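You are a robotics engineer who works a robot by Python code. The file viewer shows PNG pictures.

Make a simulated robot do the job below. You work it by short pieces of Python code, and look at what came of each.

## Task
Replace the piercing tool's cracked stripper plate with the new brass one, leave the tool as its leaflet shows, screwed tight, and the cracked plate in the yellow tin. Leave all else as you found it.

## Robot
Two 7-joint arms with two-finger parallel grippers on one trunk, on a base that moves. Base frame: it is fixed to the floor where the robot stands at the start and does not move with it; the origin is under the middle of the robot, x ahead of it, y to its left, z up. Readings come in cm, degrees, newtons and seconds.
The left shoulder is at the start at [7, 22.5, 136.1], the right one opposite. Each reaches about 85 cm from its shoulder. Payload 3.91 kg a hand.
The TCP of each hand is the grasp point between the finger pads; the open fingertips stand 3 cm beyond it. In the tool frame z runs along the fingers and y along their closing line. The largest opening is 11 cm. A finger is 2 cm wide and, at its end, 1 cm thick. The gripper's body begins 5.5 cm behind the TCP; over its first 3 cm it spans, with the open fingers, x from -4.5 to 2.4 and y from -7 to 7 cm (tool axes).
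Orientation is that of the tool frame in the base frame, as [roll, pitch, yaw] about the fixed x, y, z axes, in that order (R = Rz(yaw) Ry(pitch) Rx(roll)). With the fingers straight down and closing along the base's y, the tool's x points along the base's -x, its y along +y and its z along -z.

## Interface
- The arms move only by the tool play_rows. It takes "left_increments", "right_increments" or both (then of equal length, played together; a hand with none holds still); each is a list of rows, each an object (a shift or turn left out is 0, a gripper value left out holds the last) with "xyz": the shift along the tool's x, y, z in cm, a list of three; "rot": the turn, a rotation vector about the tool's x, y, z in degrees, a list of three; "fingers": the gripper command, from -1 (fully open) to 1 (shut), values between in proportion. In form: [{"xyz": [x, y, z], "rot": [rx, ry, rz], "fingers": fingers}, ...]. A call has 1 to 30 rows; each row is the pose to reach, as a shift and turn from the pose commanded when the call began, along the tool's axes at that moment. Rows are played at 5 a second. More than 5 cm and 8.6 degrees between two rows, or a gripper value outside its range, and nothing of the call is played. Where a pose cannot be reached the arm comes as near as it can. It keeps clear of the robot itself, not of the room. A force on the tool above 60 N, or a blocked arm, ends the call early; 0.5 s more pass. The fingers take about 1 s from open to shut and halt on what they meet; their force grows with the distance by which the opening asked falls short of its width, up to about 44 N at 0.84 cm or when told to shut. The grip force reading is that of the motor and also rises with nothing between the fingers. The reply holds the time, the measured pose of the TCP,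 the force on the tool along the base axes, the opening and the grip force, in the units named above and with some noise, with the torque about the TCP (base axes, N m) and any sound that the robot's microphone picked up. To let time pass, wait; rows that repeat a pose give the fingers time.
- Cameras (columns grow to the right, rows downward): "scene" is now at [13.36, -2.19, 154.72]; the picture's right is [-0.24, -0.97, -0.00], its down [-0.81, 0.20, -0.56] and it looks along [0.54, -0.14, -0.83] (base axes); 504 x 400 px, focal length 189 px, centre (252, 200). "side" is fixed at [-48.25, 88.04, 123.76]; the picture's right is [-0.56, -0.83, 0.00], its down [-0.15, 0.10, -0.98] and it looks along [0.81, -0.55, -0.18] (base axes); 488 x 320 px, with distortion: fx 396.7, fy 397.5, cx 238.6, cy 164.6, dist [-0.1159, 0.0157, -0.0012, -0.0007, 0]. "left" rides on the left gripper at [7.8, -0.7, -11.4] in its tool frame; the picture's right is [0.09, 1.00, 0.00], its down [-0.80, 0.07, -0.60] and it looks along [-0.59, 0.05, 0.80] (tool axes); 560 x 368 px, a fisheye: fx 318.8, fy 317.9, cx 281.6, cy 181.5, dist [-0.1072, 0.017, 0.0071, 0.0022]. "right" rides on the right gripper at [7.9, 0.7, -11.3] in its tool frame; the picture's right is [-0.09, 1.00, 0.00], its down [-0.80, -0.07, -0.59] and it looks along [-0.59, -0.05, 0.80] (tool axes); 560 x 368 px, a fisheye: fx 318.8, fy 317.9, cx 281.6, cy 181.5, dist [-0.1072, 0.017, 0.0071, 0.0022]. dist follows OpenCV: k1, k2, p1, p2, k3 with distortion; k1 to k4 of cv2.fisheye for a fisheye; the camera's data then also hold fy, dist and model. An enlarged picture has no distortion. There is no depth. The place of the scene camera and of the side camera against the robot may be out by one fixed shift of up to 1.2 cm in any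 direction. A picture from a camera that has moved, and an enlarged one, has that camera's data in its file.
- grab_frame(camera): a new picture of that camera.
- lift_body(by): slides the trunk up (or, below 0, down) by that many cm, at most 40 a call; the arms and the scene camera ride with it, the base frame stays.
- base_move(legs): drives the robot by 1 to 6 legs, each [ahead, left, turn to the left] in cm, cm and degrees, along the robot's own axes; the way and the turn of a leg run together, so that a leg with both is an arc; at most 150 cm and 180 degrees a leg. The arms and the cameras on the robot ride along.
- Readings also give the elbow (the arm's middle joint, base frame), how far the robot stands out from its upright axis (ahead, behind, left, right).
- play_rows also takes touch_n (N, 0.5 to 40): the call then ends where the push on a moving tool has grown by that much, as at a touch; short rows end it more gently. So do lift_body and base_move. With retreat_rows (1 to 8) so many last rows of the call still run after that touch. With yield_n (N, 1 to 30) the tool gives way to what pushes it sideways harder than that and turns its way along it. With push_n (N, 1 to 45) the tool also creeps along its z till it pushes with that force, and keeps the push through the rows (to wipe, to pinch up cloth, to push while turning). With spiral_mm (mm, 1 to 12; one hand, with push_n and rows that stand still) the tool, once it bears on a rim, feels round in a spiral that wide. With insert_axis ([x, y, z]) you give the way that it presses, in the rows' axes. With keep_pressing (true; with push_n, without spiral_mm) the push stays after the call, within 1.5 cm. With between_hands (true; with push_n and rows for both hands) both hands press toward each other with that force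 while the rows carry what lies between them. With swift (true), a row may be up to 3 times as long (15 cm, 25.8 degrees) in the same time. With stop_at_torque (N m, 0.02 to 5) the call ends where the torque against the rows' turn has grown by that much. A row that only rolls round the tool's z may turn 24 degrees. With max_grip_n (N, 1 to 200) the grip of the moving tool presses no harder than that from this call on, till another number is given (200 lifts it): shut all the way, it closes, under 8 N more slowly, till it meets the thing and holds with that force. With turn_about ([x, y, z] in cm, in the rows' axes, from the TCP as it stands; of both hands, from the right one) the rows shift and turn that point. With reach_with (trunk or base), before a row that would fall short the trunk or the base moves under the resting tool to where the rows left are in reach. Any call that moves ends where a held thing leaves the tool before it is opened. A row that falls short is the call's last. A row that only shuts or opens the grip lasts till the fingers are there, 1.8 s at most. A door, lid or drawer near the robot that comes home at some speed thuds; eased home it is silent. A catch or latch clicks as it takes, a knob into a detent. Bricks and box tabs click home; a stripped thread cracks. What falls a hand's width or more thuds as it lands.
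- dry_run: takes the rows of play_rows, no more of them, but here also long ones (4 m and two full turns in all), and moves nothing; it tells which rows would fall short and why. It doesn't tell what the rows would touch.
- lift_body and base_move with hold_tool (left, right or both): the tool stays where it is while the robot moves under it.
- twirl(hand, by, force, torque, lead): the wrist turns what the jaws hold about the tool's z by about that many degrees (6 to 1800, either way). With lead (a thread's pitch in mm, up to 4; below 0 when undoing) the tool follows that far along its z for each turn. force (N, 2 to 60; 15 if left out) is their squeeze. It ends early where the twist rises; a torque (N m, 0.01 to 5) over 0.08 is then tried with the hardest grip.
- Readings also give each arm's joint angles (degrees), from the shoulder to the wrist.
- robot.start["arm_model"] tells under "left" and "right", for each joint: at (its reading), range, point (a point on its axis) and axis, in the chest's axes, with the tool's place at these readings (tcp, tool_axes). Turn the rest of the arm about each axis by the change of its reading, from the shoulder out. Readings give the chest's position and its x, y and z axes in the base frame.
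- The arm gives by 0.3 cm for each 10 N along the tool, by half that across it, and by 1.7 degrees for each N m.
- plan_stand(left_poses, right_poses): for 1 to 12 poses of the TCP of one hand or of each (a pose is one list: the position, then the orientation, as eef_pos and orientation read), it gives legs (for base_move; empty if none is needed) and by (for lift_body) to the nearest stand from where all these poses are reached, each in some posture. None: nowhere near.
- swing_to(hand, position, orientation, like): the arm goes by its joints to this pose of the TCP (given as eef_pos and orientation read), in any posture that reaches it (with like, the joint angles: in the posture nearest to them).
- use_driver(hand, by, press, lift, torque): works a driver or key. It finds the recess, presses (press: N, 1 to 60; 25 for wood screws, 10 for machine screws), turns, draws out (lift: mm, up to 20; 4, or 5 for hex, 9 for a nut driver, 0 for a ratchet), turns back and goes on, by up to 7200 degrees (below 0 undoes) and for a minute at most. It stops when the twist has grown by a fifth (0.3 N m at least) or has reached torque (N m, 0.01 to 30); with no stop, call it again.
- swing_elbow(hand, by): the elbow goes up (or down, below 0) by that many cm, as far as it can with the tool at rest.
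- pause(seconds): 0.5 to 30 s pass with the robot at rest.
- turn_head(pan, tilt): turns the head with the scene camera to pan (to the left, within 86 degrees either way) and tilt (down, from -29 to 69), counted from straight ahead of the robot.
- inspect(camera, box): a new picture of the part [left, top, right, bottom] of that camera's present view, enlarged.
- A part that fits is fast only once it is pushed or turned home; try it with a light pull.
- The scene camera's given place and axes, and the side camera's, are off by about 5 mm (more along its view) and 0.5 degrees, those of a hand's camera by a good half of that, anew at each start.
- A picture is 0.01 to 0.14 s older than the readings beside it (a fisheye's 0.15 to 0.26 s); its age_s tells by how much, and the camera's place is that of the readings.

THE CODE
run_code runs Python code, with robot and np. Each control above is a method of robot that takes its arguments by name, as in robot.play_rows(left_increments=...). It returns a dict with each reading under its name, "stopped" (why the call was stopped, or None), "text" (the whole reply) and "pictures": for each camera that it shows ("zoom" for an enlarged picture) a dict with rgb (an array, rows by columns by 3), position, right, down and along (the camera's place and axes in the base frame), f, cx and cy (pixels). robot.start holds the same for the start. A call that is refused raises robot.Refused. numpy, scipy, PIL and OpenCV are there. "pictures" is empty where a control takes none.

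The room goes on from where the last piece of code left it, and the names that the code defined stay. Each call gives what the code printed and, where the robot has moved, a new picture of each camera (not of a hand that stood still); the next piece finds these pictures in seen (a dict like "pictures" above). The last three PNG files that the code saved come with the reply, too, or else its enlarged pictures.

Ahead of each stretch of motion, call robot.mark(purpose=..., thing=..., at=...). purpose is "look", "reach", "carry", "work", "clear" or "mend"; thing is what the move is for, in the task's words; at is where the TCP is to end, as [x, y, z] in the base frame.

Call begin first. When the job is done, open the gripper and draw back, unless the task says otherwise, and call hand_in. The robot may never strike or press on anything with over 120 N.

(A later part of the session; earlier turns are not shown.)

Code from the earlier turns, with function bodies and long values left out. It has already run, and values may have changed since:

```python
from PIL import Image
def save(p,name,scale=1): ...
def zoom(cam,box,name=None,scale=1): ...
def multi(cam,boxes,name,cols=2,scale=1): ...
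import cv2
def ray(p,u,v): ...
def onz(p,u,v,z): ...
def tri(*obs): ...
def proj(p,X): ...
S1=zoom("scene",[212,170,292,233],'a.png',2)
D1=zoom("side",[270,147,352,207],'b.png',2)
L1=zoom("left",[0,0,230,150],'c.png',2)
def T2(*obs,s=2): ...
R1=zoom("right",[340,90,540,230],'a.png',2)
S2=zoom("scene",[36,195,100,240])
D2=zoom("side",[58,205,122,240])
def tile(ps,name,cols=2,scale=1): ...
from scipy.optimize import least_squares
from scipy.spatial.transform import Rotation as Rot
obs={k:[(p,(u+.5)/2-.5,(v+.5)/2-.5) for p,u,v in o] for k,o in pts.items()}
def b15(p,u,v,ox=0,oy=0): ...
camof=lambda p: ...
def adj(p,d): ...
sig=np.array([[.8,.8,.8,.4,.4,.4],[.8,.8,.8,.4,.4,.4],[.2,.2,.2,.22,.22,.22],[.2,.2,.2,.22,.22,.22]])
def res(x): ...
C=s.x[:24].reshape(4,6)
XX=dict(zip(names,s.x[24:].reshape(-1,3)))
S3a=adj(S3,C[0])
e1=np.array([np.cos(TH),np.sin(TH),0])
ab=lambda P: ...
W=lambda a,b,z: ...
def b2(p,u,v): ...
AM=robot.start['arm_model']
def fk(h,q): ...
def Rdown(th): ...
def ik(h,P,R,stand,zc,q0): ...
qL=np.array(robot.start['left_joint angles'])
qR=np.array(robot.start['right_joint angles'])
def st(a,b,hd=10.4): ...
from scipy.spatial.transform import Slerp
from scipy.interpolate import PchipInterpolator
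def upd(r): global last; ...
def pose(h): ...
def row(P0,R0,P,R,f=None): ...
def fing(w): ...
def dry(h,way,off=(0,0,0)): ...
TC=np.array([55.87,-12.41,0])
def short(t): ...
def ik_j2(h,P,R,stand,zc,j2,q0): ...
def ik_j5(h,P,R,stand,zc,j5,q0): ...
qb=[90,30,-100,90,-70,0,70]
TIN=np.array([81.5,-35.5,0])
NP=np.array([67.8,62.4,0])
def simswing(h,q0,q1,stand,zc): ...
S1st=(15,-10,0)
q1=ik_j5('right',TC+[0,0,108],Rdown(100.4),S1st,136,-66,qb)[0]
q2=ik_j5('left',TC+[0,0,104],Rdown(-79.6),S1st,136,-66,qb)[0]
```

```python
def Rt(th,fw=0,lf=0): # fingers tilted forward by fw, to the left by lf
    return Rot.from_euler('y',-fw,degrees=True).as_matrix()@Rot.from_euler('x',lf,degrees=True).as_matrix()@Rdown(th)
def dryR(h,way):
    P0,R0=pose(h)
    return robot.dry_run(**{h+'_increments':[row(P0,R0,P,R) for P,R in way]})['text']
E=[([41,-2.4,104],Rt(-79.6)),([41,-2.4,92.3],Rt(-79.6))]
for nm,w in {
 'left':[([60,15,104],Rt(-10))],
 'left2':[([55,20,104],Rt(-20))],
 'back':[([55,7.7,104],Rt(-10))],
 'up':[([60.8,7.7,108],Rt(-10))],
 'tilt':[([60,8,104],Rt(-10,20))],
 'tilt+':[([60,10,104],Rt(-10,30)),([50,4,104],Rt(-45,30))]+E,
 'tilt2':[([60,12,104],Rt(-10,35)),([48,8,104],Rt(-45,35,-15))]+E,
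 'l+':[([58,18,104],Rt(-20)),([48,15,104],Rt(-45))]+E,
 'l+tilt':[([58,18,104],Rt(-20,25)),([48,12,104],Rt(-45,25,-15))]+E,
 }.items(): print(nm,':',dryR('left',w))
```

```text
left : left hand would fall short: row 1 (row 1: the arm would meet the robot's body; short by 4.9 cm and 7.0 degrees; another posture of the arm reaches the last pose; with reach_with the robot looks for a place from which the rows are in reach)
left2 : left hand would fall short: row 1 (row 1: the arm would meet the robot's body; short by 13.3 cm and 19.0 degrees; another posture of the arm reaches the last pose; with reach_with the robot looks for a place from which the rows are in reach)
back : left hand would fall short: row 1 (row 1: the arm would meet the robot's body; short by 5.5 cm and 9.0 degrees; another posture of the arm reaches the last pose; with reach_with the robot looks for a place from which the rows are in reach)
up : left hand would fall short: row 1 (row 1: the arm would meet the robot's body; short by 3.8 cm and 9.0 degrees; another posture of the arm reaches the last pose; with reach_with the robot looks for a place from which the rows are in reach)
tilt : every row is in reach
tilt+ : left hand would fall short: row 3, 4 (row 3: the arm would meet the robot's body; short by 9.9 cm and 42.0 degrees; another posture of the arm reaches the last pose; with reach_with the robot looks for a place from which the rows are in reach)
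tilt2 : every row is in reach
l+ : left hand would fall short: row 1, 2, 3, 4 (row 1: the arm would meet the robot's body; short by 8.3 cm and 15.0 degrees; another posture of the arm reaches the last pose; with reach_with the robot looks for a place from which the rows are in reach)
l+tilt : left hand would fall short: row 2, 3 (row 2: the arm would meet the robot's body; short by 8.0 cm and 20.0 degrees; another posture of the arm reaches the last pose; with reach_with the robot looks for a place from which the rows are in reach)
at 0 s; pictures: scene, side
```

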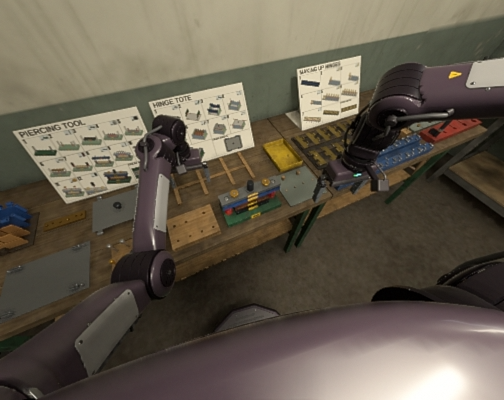

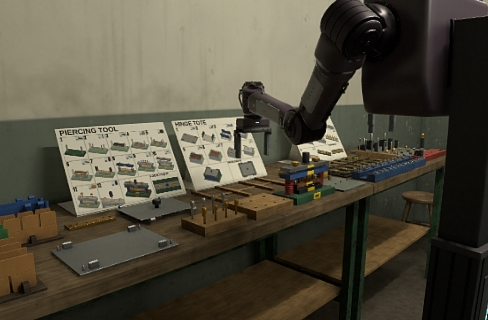

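```python
robot.mark(purpose="reach",thing="piercing tool's top half",at=[55.9,-12.4,96.6])
r=upd(robot.base_move(legs=[[15,-10,0]]));print(r['text'])
```

```text
time: 2.1
left_eef_pos: [75.98, -2.42, 103.98]
left_orientation: [179.8, -0.2, 179.9]
left_ft_force: [-0.1, -0.2, -0.1]
left_torque: [0.01, -0.01, -0.02]
left_opening: 11.03
left_grip_force: 0.0
left_joint angles: [39.3, -12.6, -2.0, 66.5, -27.5, -108.6, 35.9]
left_elbow: [41.72, 5.79, 114.66]
right_eef_pos: [53.71, -43.57, 112.03]
right_orientation: [179.7, -0.2, 179.8]
right_ft_force: [0.3, -0.3, 0.4]
right_torque: [0.02, 0.04, 0.0]
right_opening: 11.01
right_grip_force: 0.1
right_joint angles: [-26.0, 122.0, 17.1, 123.4, -63.5, 16.8, 139.5]
right_elbow: [30.55, -57.62, 150.24]
trunk travel left (down, up): [-85.6, 8.4]
robot x, y, heading: [14.5, -9.91, -0.3]
stands out: [66.3, 26.5, 28.8, 56.1]
chest position: [15.57, -10.21, 136.11]
chest axes: [[1.0, -0.0034, -0.0055], [0.0034, 1.0, 0.0023], [0.0055, -0.0023, 1.0]]
head pan, tilt: [-14.1, 55.9]
at 2 s; pictures: scene, right, left, side
```

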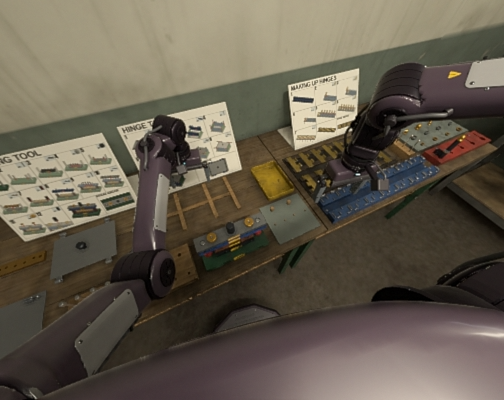

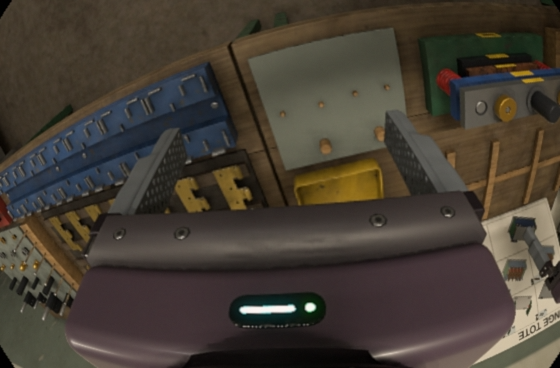

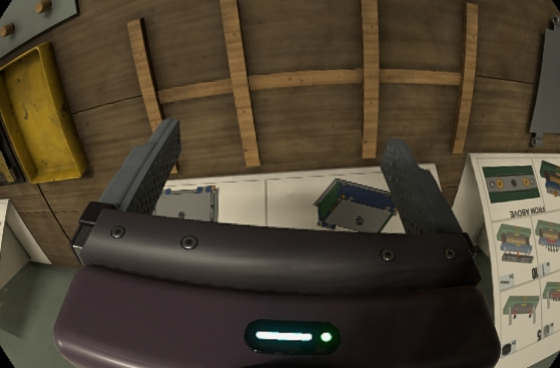

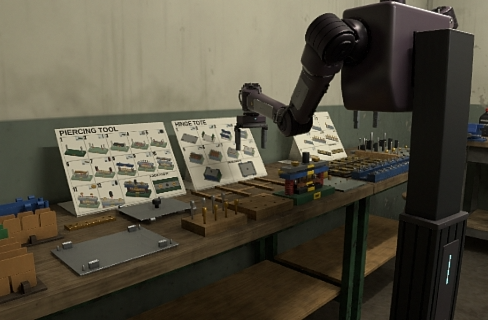

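```python
from PIL import ImageDraw
def overlay(p,Ps,name,scale=2,col=(255,0,255)):
    im=Image.fromarray(p['rgb'].astype(np.uint8)).resize((int(p['rgb'].shape[1]*scale),int(p['rgb'].shape[0]*scale)),Image.LANCZOS);d=ImageDraw.Draw(im)
    for P in Ps:
        u,v=(proj(p,P)+.5)*scale-.5;d.line([u-4,v,u+4,v],fill=col);d.line([u,v-4,u,v+4],fill=col)
    im.save(name)
key=[XX[k] for k in ['top FL','top FR','top BL','base FL','base FR','base BL','nutL','nutR','shank','postL']]
S5=zoom("scene",[188,200,278,272]);overlay(adj(S5,C[0]),key,'a.png')
R2=zoom("right",[410,10,560,150]);overlay(adj(R2,C[3]),key,'b.png')
L2=zoom("left",[0,20,170,200],'c.png',1.5)
```

```text
at 2 s; pictures: a.png, b.png, c.png
```

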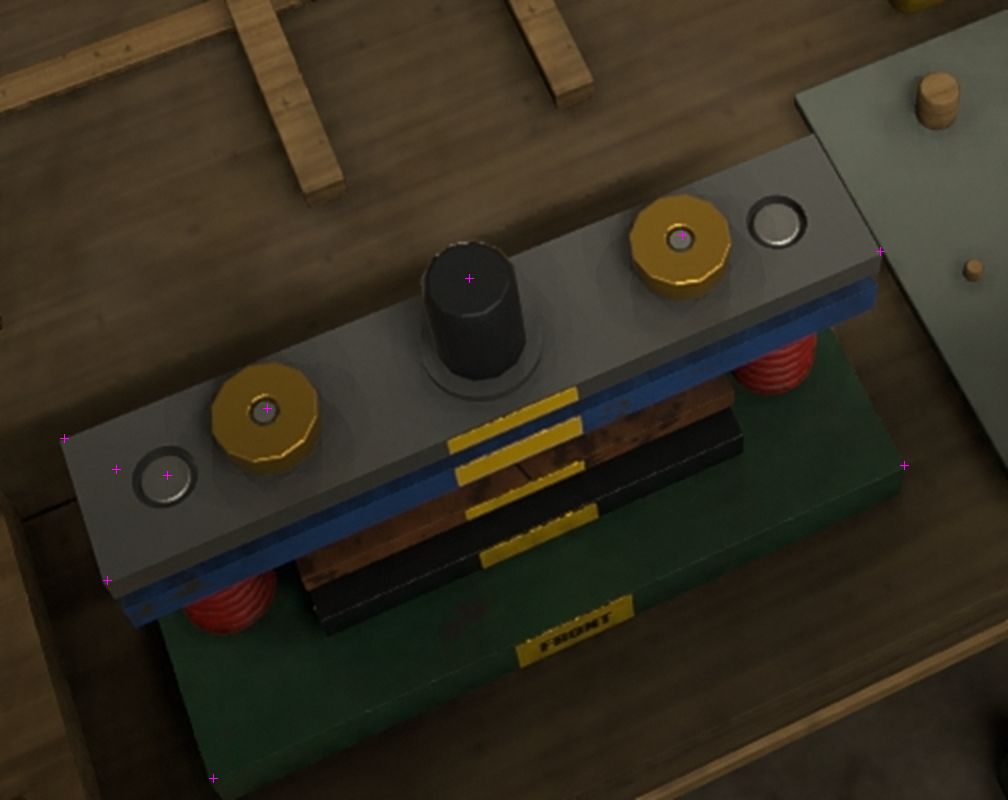

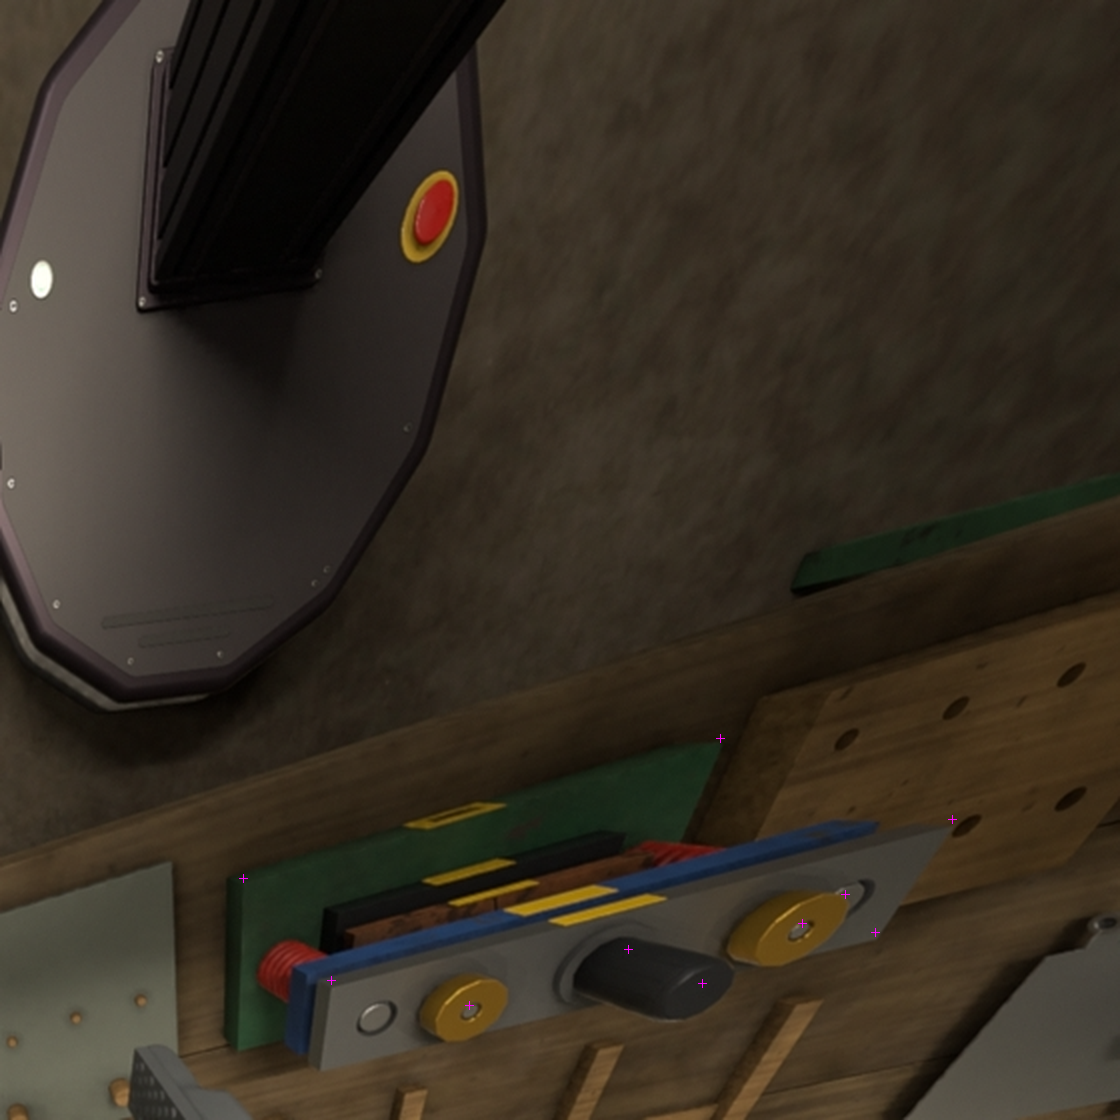

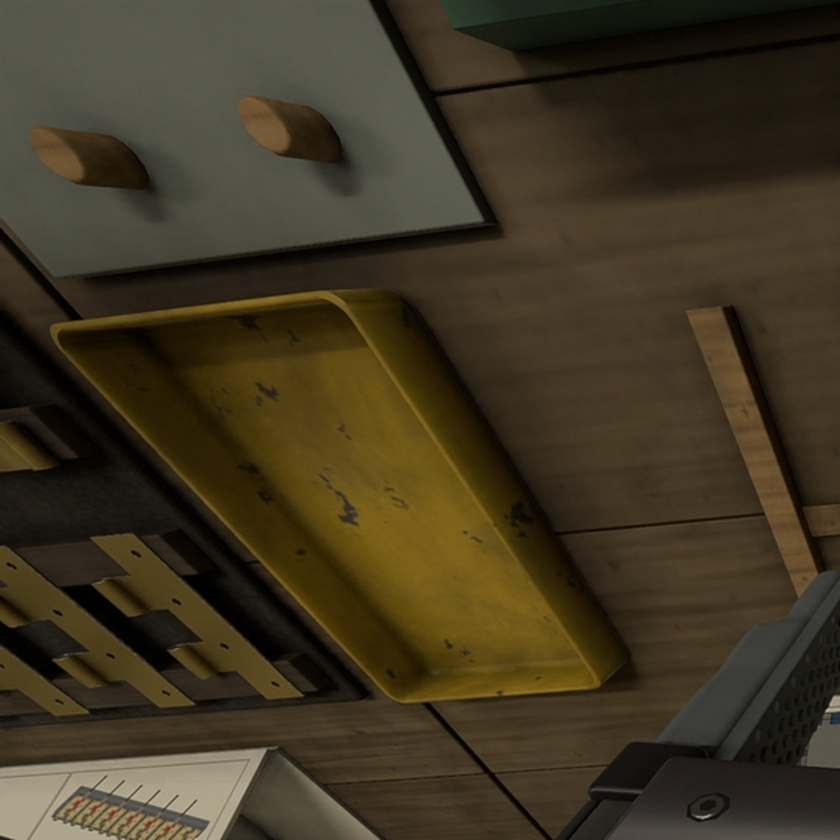

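```python
L2a=adj(L2,C[2])
for (a,b) in [((328,296),(313,1046)),((53,330),(556,962)),((395,700),(353,726)),((598,686),(135,796))]:
    X,e=tri(b15(L2a,*a),b15(S3a,*b,oy=400));print('tin',ab(X),e)
robot.mark(purpose="reach",thing="piercing tool's top half",at=[55.9,-12.4,96.6])
q1=ik_j5('right',TC+[0,0,111],Rdown(100.4),S1st,136,-66,qb)[0]
r=upd(robot.swing_to(hand="right",position=[55.87,-12.41,111],orientation=[180,0,-79.6],like=[float(x) for x in q1]));print(r['text'])
```

```text
tin [ 64.56 -43.21  87.78] [0.24, 0.24]
tin [ 64.63 -56.28  87.22] [0.06, 0.06]
tin [ 83.18 -55.99  87.59] [0.08, 0.08]
tin [ 83.19 -43.43  87.6 ] [0.05, 0.05]
time: 8.2
left_eef_pos: [75.79, -2.28, 103.99]
left_orientation: [179.9, -0.1, 179.9]
left_ft_force: [0.0, -1.0, 0.0]
left_torque: [-0.03, -0.01, 0.01]
left_opening: 11.03
left_grip_force: 0.1
left_joint angles: [39.1, -12.7, -1.9, 66.7, -28.2, -108.7, 36.4]
left_elbow: [41.91, 5.9, 114.58]
right_eef_pos: [55.84, -12.51, 110.98]
right_orientation: [179.8, 0.2, -79.7]
right_ft_force: [0.5, 0.6, 1.3]
right_torque: [-0.03, 0.0, 0.01]
right_opening: 11.01
right_grip_force: 0.1
right_joint angles: [116.8, 14.7, -116.2, 109.5, -63.4, 18.2, 82.7]
right_elbow: [48.49, -38.26, 148.7]
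trunk travel left (down, up): [-85.6, 8.4]
robot x, y, heading: [14.5, -9.91, -0.3]
stands out: [66.1, 26.5, 29.0, 35.1]
chest position: [15.41, -9.94, 136.1]
chest axes: [[1.0, -0.0034, -0.0046], [0.0034, 1.0, 0.0002], [0.0046, -0.0003, 1.0]]
head pan, tilt: [-14.1, 55.9]
at 8 s; pictures: scene, right, side
```

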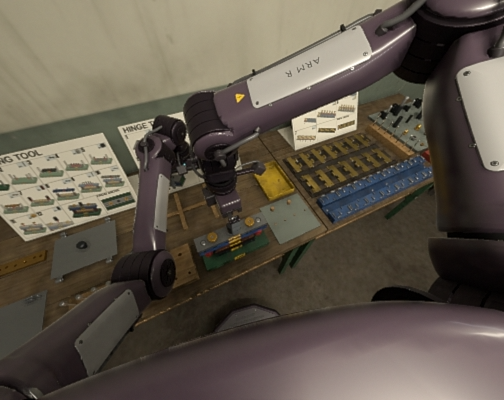

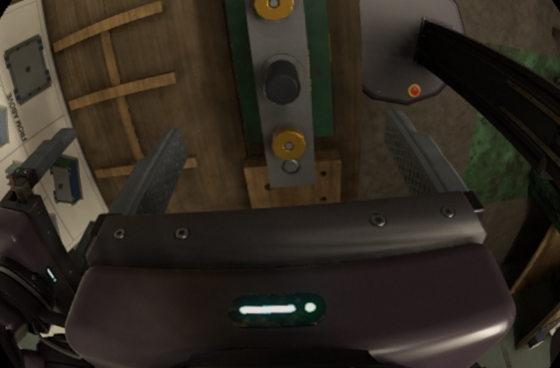

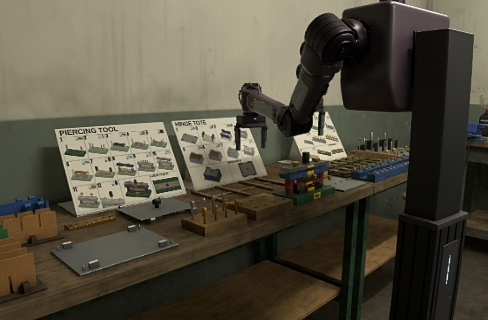

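```python
R3=zoom("right",[180,0,380,200]);overlay(R3,key,'a.png')
D6=zoom("side",[270,105,370,205],'b.png',2)
print({k:v for k,v in R3.items() if k!='rgb'})
```

```text
{'position': array([ 56.66, -20.34, 122.17]), 'right': array([-1.  , -0.09,  0.  ]), 'down': array([-0.07,  0.8 ,  0.6 ]), 'along': array([-0.06,  0.6 , -0.8 ]), 'f': 715.5, 'cx': 284.9, 'cy': 513.1, 'age_s': 0.223}
at 8 s; pictures: a.png, b.png
```

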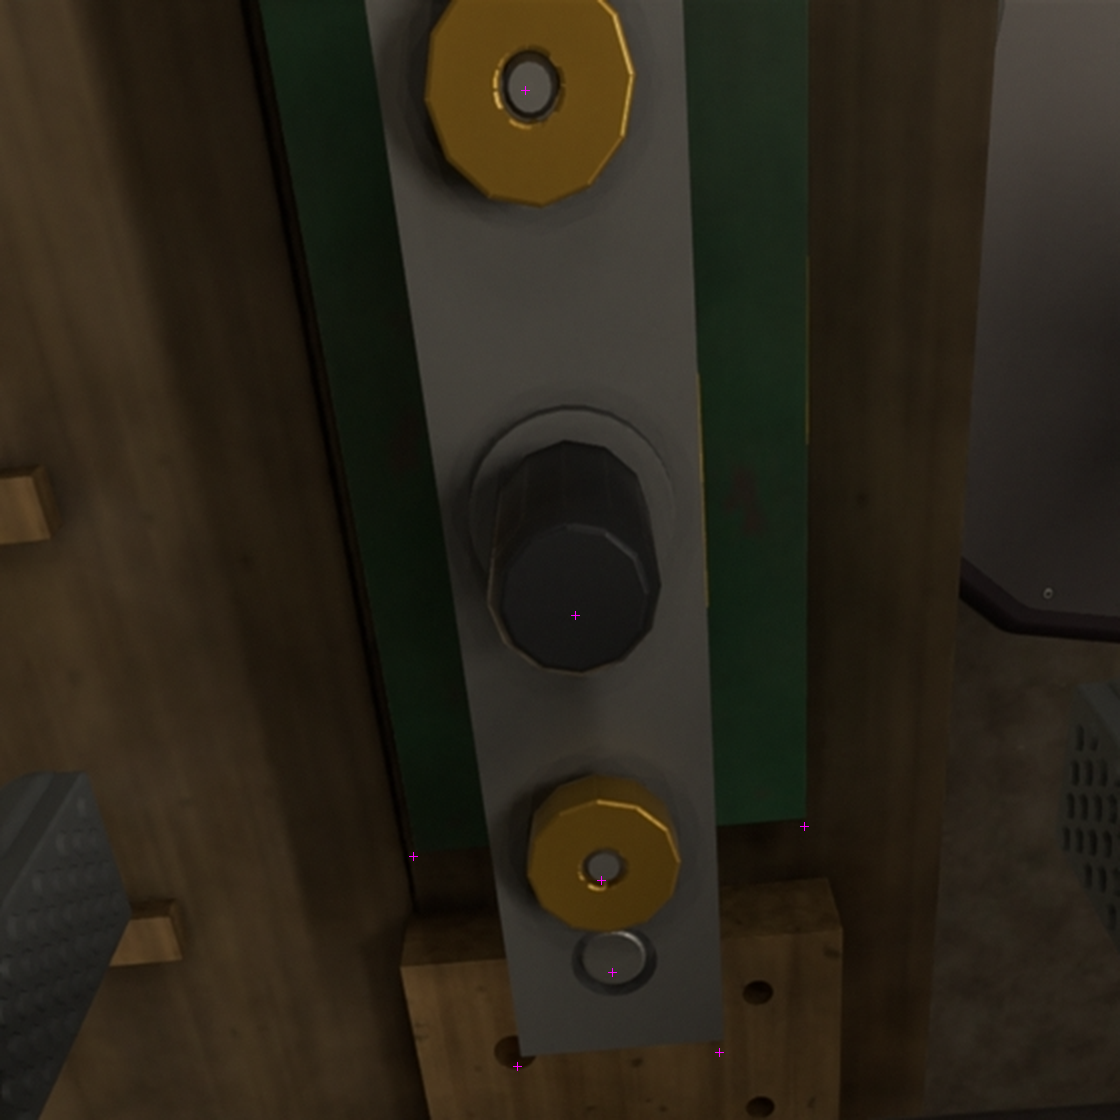

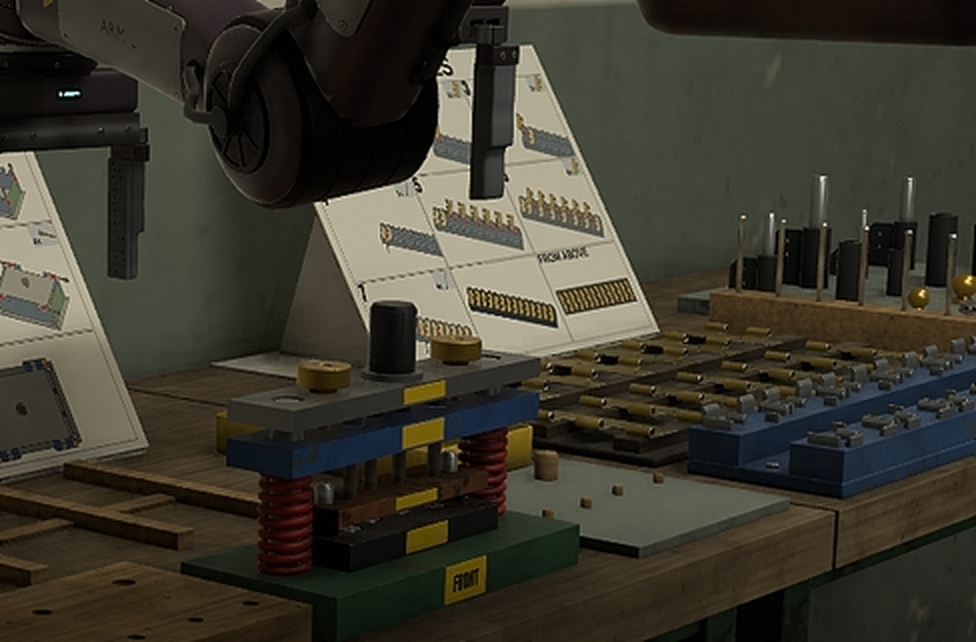

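```python
def adjc(p,d):
    q=dict(p);B=np.array([p['right'],p['down'],p['along']]).T
    B2=B@Rot.from_rotvec(np.radians(d[3:])).as_matrix()
    q['position']=np.array(p['position'])+B@d[:3];q['right'],q['down'],q['along']=B2.T
    return q
cams={id(S1):0,id(S2):0,id(S5):0,id(D1):1,id(D2):1,id(D6):1,id(L1):2,id(L2):2,id(R1):3,id(R2):3,id(R3):3}
new={'top FL':[(S5,107,581),(R2,952,827),(R3,723,1041)],'top FR':[(S5,881,253),(R2,329,986)],'top BL':[(S5,62,440),(R2,874,939),(R3,521,1056)],
 'base FL':[(S5,213,779),(R2,722,742),(R3,806,818)],'base FR':[(S5,902,466),(R2,241,880)],'base BL':[(R3,415,849)],
 'nutL':[(S5,264,410),(R2,800,930),(R3,603,867)],'nutR':[(S5,680,238),(R2,470,1011),(R3,529,86)],'shank':[(S5,469,279),(R3,574,600)],'postL':[(S5,165,476),(R3,614,961)]}
for k,o in new.items(): obs[k]+= [b2(*x) for x in o]
obs['postR']=[b2(S1,765,146),b2(S5,777,221),b2(R2,377,1018)]
obs['top BR']=[b2(S1,798,71),b2(S5,813,135),b2(R2,322,1070)]
known=[(np.array([55.84,-12.51,107.98])-6.0*e1,b2(D6,486,196)),(np.array([75.79,-8.28,100.99]),b2(D6,123,277))]
names=list(obs);X0=np.array([tri(*obs[k])[0] for k in names])
def res(x):
    C=x[:24].reshape(4,6);X=x[24:].reshape(-1,3);r=list((C/sig).ravel());cache={}
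    def A(p):
        if id(p) not in cache: cache[id(p)]=adjc(p,C[cams[id(p)]])
        return cache[id(p)]
    for k,P in zip(names,X):
        for p,u,v in obs[k]: r+=list((proj(A(p),P)-[u,v])/1.0)
    for P,(p,u,v) in known: r+=list((proj(A(p),P)-[u,v])/1.5)
    I=lambda k:X[names.index(k)]
    for a,b in [('top FL','top FR'),('top FL','top BL'),('top FL','top BR'),('base FL','base FR'),('base FL','base BL'),('base FLb','n FLb'),('n FL','n BR')]: r.append((I(a)[2]-I(b)[2])/0.03)
    r+=list((I('top FL')-I('blue FL bot'))[:2]/0.05)
    return np.array(r)
s=least_squares(res,np.r_[np.zeros(24),X0.ravel()],loss='soft_l1')
CC=s.x[:24].reshape(4,6);XX=dict(zip(names,s.x[24:].reshape(-1,3)))
print(CC,np.sqrt(np.mean(s.fun**2)))
for k in names: print(k,ab(XX[k]))
print('centre',(XX['top FL']+XX['top FR']+XX['top BL']+XX['top BR'])/4,(XX['postL']+XX['postR'])/2,XX['shank'])
```

```text
[[ 0.1  -0.29  0.8  -0.03  0.06 -0.03]
 [ 0.15  0.76 -0.44 -0.07  0.01  0.07]
 [ 0.18 -0.08 -0.08  0.17 -0.17 -0.46]
 [-0.14  0.32 -0.33 -0.14  0.09  0.13]] 0.5704784965348374
top FL [ 50.47 -10.19  96.93]
top FR [ 50.55 -34.29  96.92]
top BL [ 55.05 -10.19  96.93]
base FL [ 47.25 -10.22  87.1 ]
base FLb [ 47.21 -10.25  84.73]
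base FR [ 47.3  -34.2   87.09]
base BL [ 58.25 -10.25  87.09]
nutL [ 52.76 -15.84  98.46]
nutR [ 52.82 -28.68  98.42]
shank [ 52.75 -22.27 101.3 ]
postL [ 52.74 -12.58  96.92]
strip FL top [ 50.83 -14.97  90.53]
strip FL bot [ 50.81 -14.99  89.57]
strip FR top [ 50.8  -29.43  90.58]
die FL top [ 50.   -14.94  88.72]
die FR top [ 49.91 -29.4   88.77]
blue FL top [ 50.52 -10.23  94.8 ]
blue FL bot [ 50.44 -10.17  93.19]
blue FR bot [ 50.56 -34.37  93.18]
n h1 [77.7  55.58 85.71]
n h2 [78.02 53.57 85.69]
n h3 [77.4  50.85 85.72]
n h4 [77.46 48.04 85.7 ]
n h5 [78.03 45.33 85.71]
n h6 [77.78 43.31 85.68]
n FL [75.79 56.73 85.67]
n BL [79.67 56.79 85.64]
n FR [75.76 42.11 85.63]
n BR [79.66 42.04 85.66]
n FLb [75.7  56.77 84.74]
leaf [87.08 49.83 85.21]
postR [ 52.81 -31.89  96.95]
top BR [ 55.08 -34.25  96.93]
centre [ 55.93 -12.34  96.93] [ 55.92 -12.34  96.93] [ 55.9  -12.38 101.3 ]
at 8 s; pictures: none, as the robot has not moved
```

```python
def plan(h,way,v=3.5,w=7.0,n=None,f=None,start=None,ease=0.3):
    """way: [(P,R)] absolute; f: (from,to,t0,t1) opening in cm over the path"""
    P0,R0=start if start else pose(h)
    Ps=[P0]+[np.array(p,float) for p,_ in way];Rs=[R0]+[r for _,r in way]
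    ang=[np.degrees(Rot.from_matrix(Rs[i].T@Rs[i+1]).magnitude()) for i in range(len(way))]
    c=np.r_[0,np.cumsum([max(np.linalg.norm(Ps[i+1]-Ps[i])/v,ang[i]/w,1e-3) for i in range(len(way))])]
    pi=PchipInterpolator(c,np.array(Ps));sl=Slerp(c,Rot.from_matrix(np.array(Rs)))
    if n is None: n=int(min(30,max(2,np.ceil(c[-1]/(1-ease)))))
    t=np.linspace(0,1,400);vel=np.minimum(1,np.minimum(t+.03,1.03-t)/(ease+.03));sdist=np.cumsum(vel);sdist=(sdist-sdist[0])/(sdist[-1]-sdist[0])
    rows=[]
    for i in range(1,n+1):
        u=min(float(np.interp(i/n,t,sdist))*c[-1],c[-1]);ff=None
        if f: ff=fing(f[0]+(f[1]-f[0])*np.clip((i/n-f[2])/(f[3]-f[2]),0,1))
        rows.append(row(P0,R0,pi(u),sl(u).as_matrix(),ff))
    return rows
def brief(r,hs=('left','right')):
    print('t',r['time'],'stopped',r['stopped'])
    for h in hs:
        if h+'_eef_pos' in r: print(h,r[h+'_eef_pos'],r[h+'_orientation'],'F',r[h+'_ft_force'],'T',r[h+'_torque'],'open',r[h+'_opening'],r[h+'_grip_force'],'q',r[h+'_joint angles'])
    for l in r['text'].split('\n'):
        if not l.startswith(('time','left_','right_','trunk','stands','chest','head','robot x')): print('  >',l)
def play(h,rows,**k):
    r=upd(robot.play_rows(**{h+'_increments':rows},**k));brief(r,(h,));return r
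TC=np.array([55.92,-12.35,0]);YAW=10.55
rows=plan('right',[(TC+[0,0,104],Rdown(90+YAW)),(TC+[0,0,96.7],Rdown(90+YAW))],v=2.2,f=(11,6.2,0,0.6))
t=robot.dry_run(right_increments=rows)['text'];print(len(rows),t)
if 'every row' in t: r=play('right',rows)
D7=zoom("side",[270,135,352,205],'b.png',2)
```

```text
10 every row is in reach
t 10.5 stopped None
right [56.06, -12.17, 96.86] [-179.9, 0.0, -79.3] F [0.0, 0.1, 0.0] T [-0.01, 0.02, 0.01] open 6.24 0.1 q [99.9, 7.9, -126.6, 99.5, -53.8, 3.9, 78.8]
  > right joints allow a turn about the tool's z of: [110.0, -260.0]
at 11 s; pictures: scene, right, side, b.png
```

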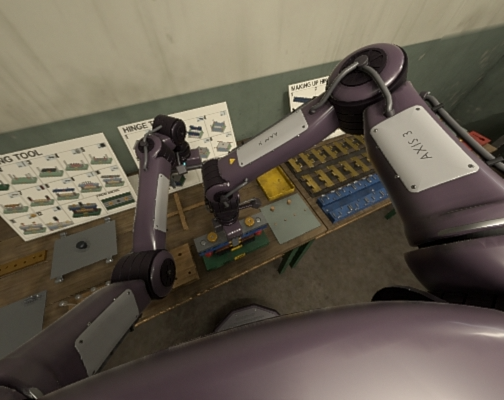

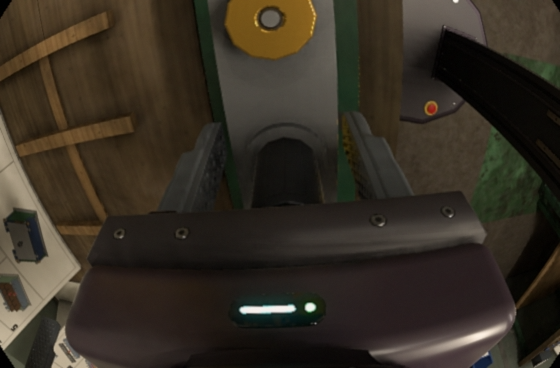

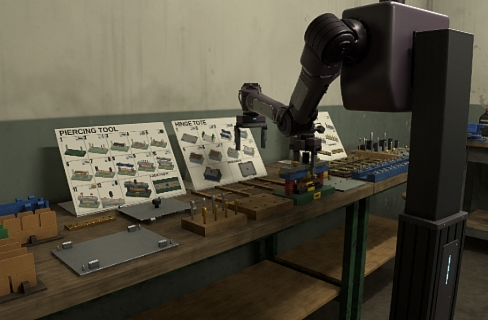

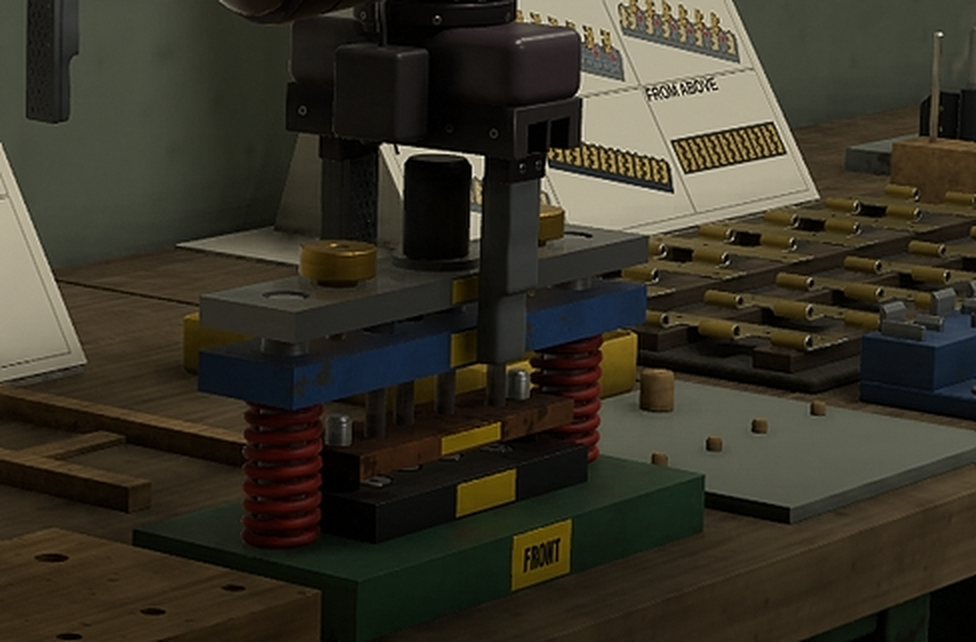

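```python
R4=zoom("right",[170,0,400,215]);R4a=adjc(R4,CC[3])
P0,R0=pose('right')
mk=[W(a,b,96.93) for a in (50.5,55.06) for b in np.arange(-30,-18,1.5)]+[P0+R0@[x,y,z] for x in (1,-1) for y in (3.12,-3.12) for z in (3,1.5,0)]+[XX['nutR']]
overlay(R4a,mk,'a.png')
S6=zoom("scene",[188,200,278,272]);overlay(adjc(S6,CC[0]),[XX[k] for k in ['top FL','top FR','top BL','base FL','base FR','nutL','nutR','postL','postR']]+[P0+R0@[x,y,3] for x in (1,-1) for y in (3.12,4.12)],'b.png')
```

```text
at 11 s; pictures: a.png, b.png
```

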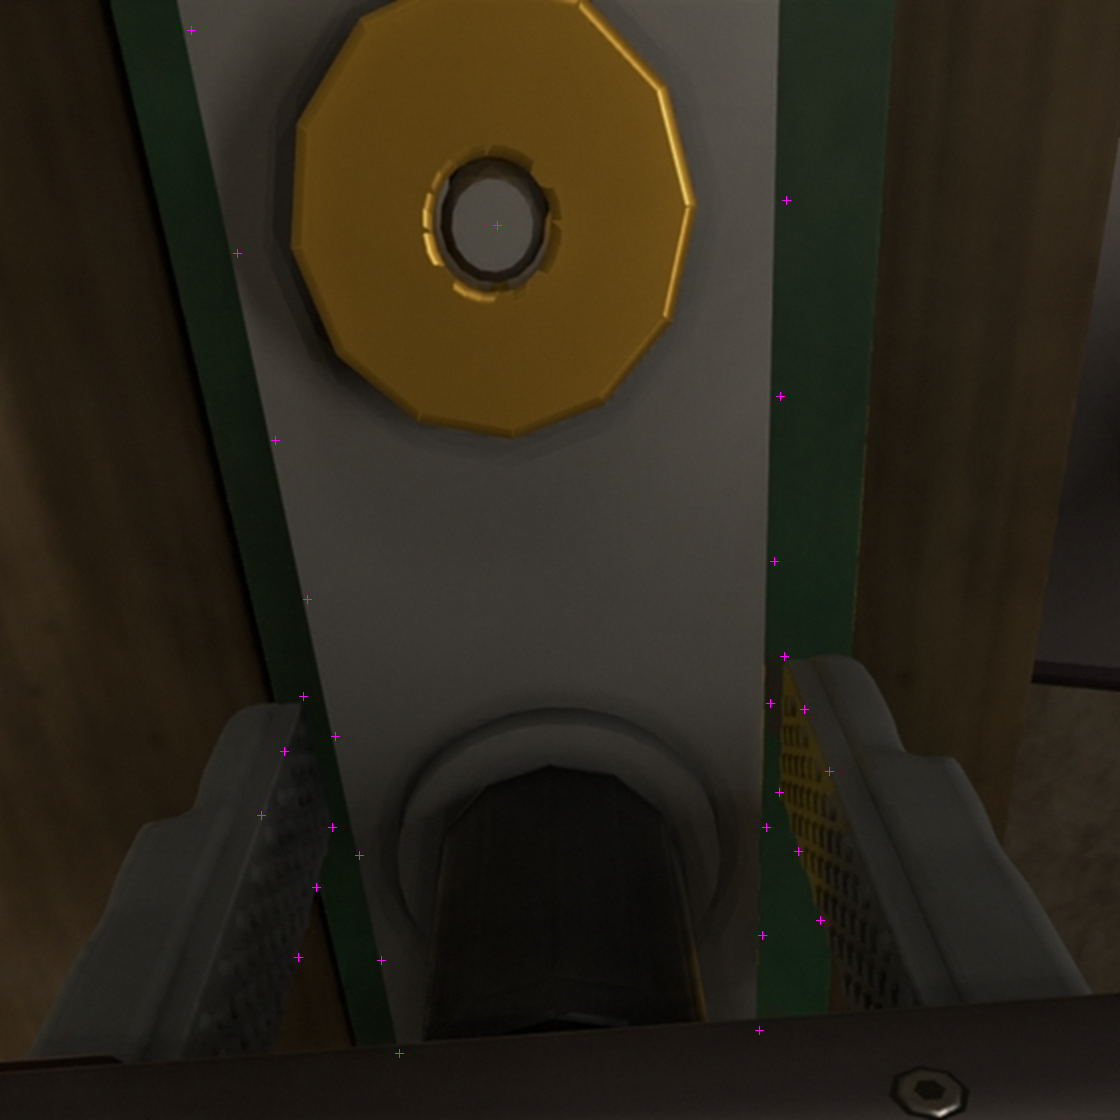

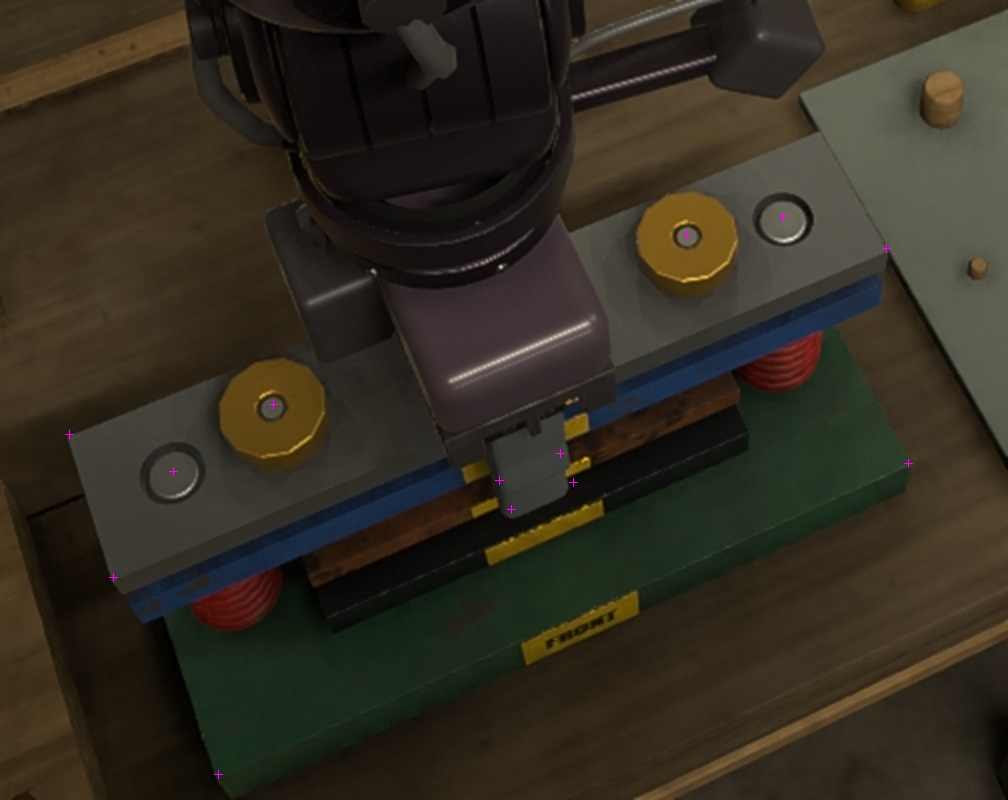

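```python
TC=W(52.81,-22.24,0)
P0,R0=pose('right')
G=TC+[0,0,96.6]
r=play('right',[row(P0,R0,G,Rdown(90+YAW),fing(5.4)),row(P0,R0,G,Rdown(90+YAW),1),row(P0,R0,G,Rdown(90+YAW),1),row(P0,R0,G,Rdown(90+YAW),1)])
print(ab(pose('right')[0]))
```

```text
t 12.0 stopped None
right [55.86, -12.5, 96.45] [-180.0, 0.0, -79.3] F [-0.9, -2.4, -0.4] T [0.28, -0.01, 0.0] open 4.62 44.5 q [99.5, 8.2, -126.8, 99.6, -53.6, 3.6, 78.5]
  > right joints allow a turn about the tool's z of: [110.0, -260.0]
[ 52.69 -22.38  96.45]
at 12 s; pictures: scene, right, side
```

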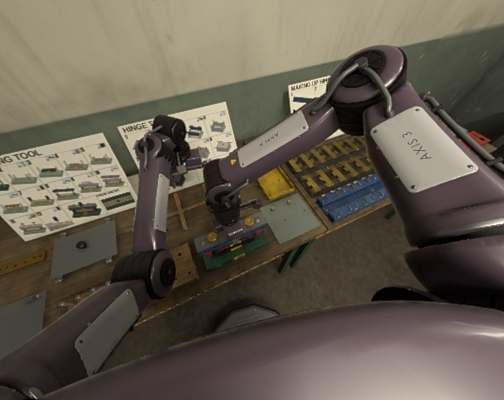

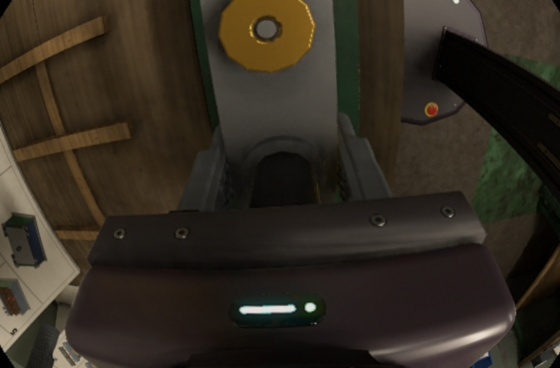

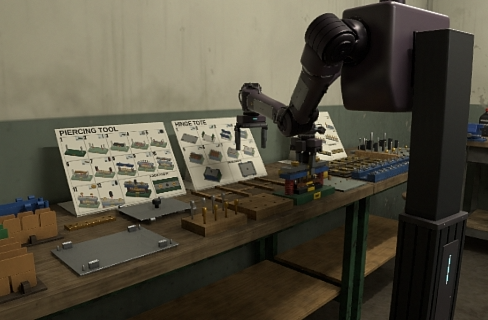

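```python
G0=pose('right');Rref=zoom("right",[170,0,400,215]);Dref=zoom("side",[270,135,352,205])
robot.mark(purpose="work",thing="piercing tool's top half",at=[55.9,-12.4,105])
P0,R0=G0
r=play('right',[row(P0,R0,P0+[0,0,z],R0) for z in (0.2,0.5,0.9,1.4,1.9,2.2)])
D8=zoom("side",[270,135,352,205],'b.png',2)
```

```text
t 13.7 stopped None
right [55.85, -12.47, 98.7] [179.7, -0.1, -79.3] F [-1.8, 2.1, -25.3] T [0.07, 0.07, -0.16] open 4.62 44.1 q [103.5, 9.1, -125.6, 102.6, -55.1, 6.1, 80.2]
  > right joints allow a turn about the tool's z of: [100.0, -260.0]
at 14 s; pictures: scene, right, side, b.png
```

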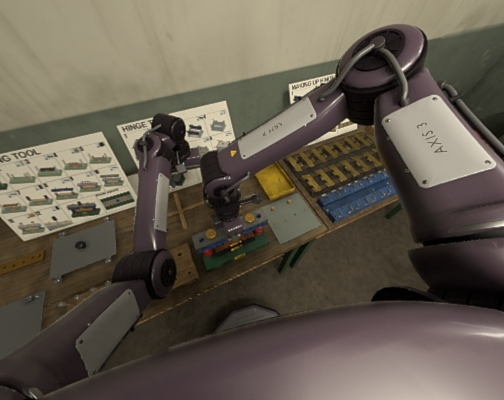

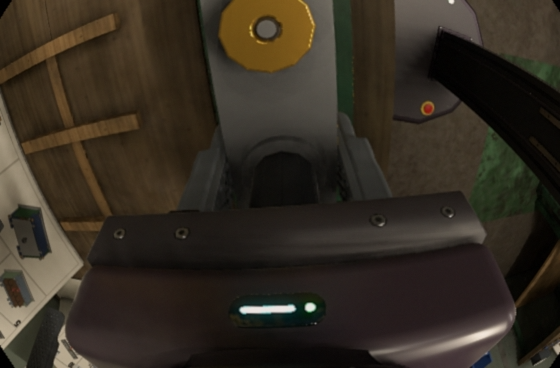

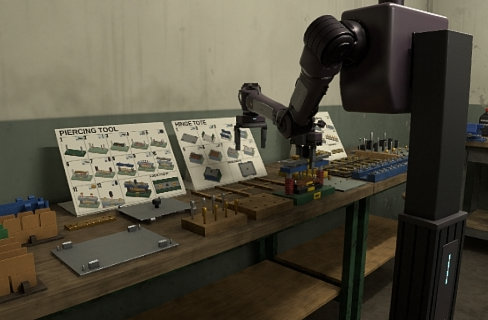

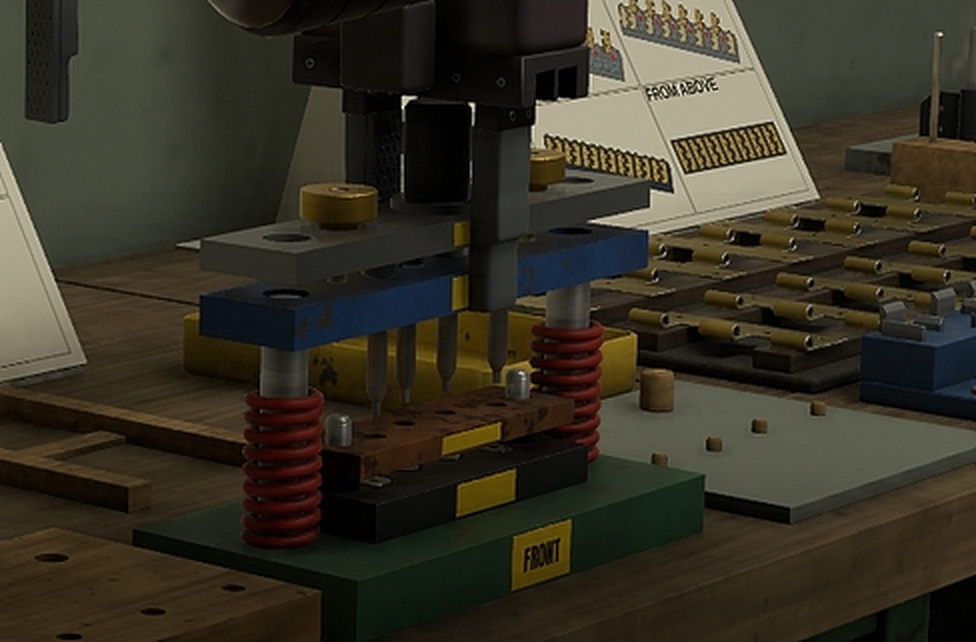

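```python
G1=pose('right')
HOLD=np.array([58.,-40,108.5])
robot.mark(purpose="carry",thing="piercing tool's top half",at=list(HOLD))
P0,R0=pose('right');Rg=Rdown(90+10.7)
up=[row(P0,R0,[P0[0],P0[1],z],Rg) for z in (99.1,99.7,100.4,101.2)]
st_=(np.array([P0[0],P0[1],101.2]),Rg)
pp=PchipInterpolator([0,1,2,3,4],np.array([[P0[0],P0[1],101.2],[P0[0],P0[1],105.2],[P0[0]+.4,P0[1]-4,108],[57.2,-28,108.5],HOLD]))
rows=up+[row(P0,R0,pp(u),Rg) for u in (0.3,0.7,1.15,1.6,2.0,2.25,2.5,2.75,3.0,3.25,3.5,3.72,3.88,3.97,4)]
t=robot.dry_run(right_increments=rows)['text'];print(len(rows),t)
if 'every row' in t: r=play('right',rows)
D9=zoom("side",[270,135,352,205],'b.png',2)
```

```text
19 every row is in reach
t 18.5 stopped None
right [57.74, -40.05, 108.53] [-179.7, -0.3, -79.4] F [0.0, 0.4, -26.5] T [0.02, 0.03, -0.03] open 4.62 44.0 q [121.6, 59.8, -130.9, 114.9, -71.9, 7.8, 40.1]
  > right joints allow a turn about the tool's z of: [130.0, -210.0]
at 19 s; pictures: scene, right, side, b.png
```

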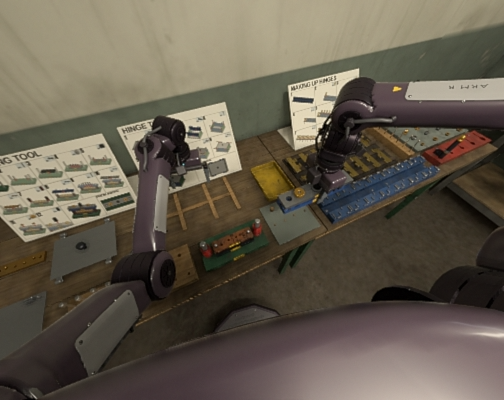

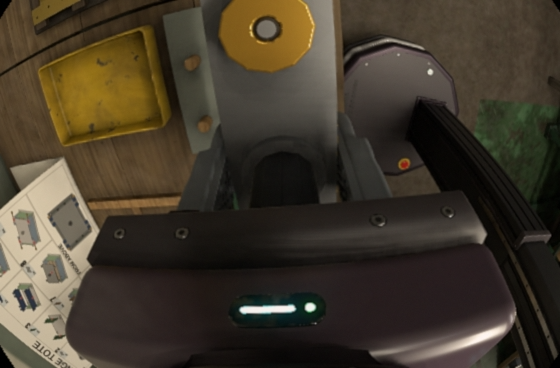

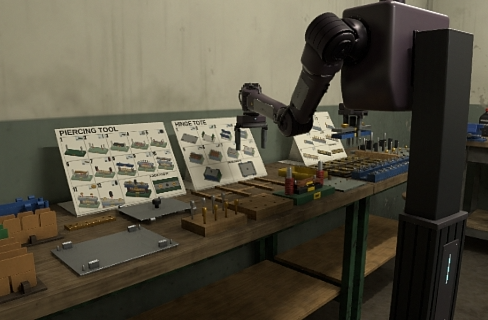

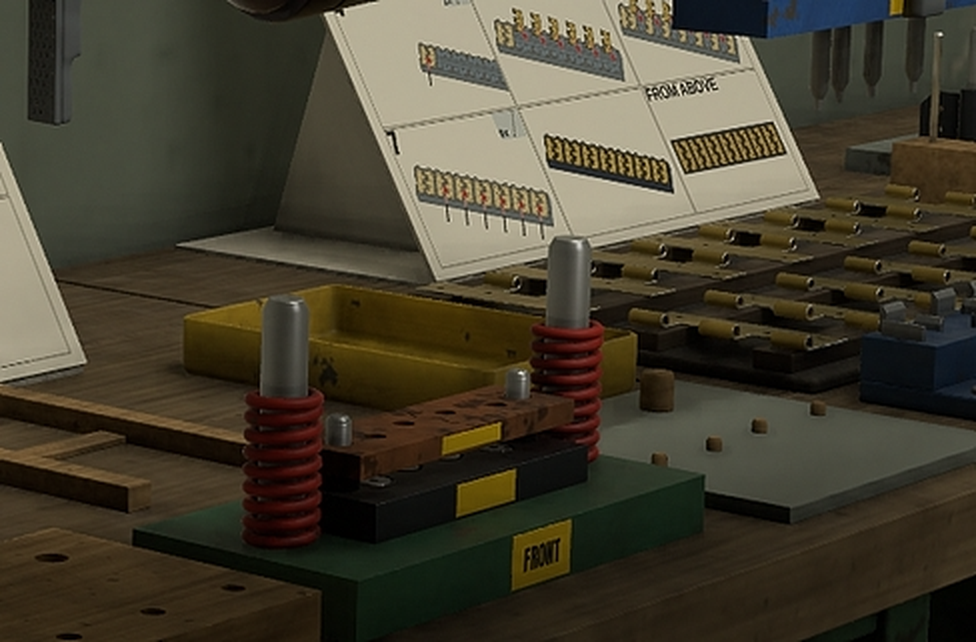

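```python
def slip():
    p=zoom("right",[170,0,400,215])
    g=lambda q:cv2.cvtColor(q['rgb'].astype(np.uint8),cv2.COLOR_RGB2GRAY).astype(np.float32)
    out=[]
    for (x0,y0,x1,y1) in [(195,60,300,160),(230,360,340,420),(125,20,370,230)]:
        m=cv2.matchTemplate(g(p),g(Rref)[y0:y1,x0:x1],cv2.TM_CCOEFF_NORMED);_,v,_,l=cv2.minMaxLoc(m);out.append((l[0]-x0,l[1]-y0,round(v,2)))
    print('slip px',out);return p
p=slip();tile([Rref,p],'a.png')
S7=zoom("scene",[195,212,275,275]);S7a=adjc(S7,CC[0])
overlay(S7a,[W(52.8+da,-22.23+db,90.55) for da in(-1.95,1.95) for db in(-7.3,7.3)]+[XX['base FL'],XX['base FR'],XX['base BL']],'b.png')
o=np.array([15,-10,0]);RL=lambda fw=0,lf=0,th=-90+YAW:Rt(th,fw,lf)
endw=[(TC+[0,0,103],RL()),(TC+[0,0,92.3],RL())]
for nm,w in {
 'a':[([73,0,104],Rt(-12,30)),([63,-3,104],Rt(-45,32,-15))],
 'b':[([72,-1,104],Rt(-15,25,-5)),([62,-5,104],Rt(-50,22,-15))],
 'c':[([71,-3,104],Rt(-20,22,-10)),([62,-8,104],Rt(-55,15,-15))],
 'd':[([69,-5,104],Rt(-30,25,-15))],
 'e':[([72,-3,103],Rt(-15,20,-5)),([63,-7,103],Rt(-50,15,-20))],
 }.items():
    rows=plan('left',w+endw[:1],v=4,w=8,n=None,ease=0.2);P0,R0=pose('left');rows+= [row(P0,R0,*endw[1])]
    print(nm,len(rows),robot.dry_run(left_increments=rows[:30])['text'][:230])
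```

```text
slip px [(0, 0, 0.93), (0, 0, 0.97), (0, 0, 0.91)]
tile 560 560
a 19 every row is in reach
b 18 left hand would fall short: row 8, 16, 17 (row 8: the arm would meet the robot's body; short by 1.9 cm and 6.0 degrees; another posture of the arm reaches the last pose; with reach_with the robot looks for a place from which the r
c 17 left hand would fall short: row 3, 4, 5, 6, 7, 8, 9, 10, 11, 12, 13, 14, 15, 16, 17 (row 3: the arm would meet the robot's body; short by 0.7 cm and 5.0 degrees; another posture of the arm reaches the last pose; with reach_with th
d 17 left hand would fall short: row 3, 4, 5, 6, 7, 8, 9, 10, 11, 12, 13, 14, 15, 16, 17 (row 3: the arm would meet the robot's body; short by 0.9 cm and 6.0 degrees; another posture of the arm reaches the last pose; with reach_with th
e 17 left hand would fall short: row 6, 15, 16 (row 6: the arm would meet the robot's body; short by 1.3 cm and 6.0 degrees; another posture of the arm reaches the last pose; with reach_with the robot looks for a place from which the r
at 19 s; pictures: scene, side, a.png, b.png
```

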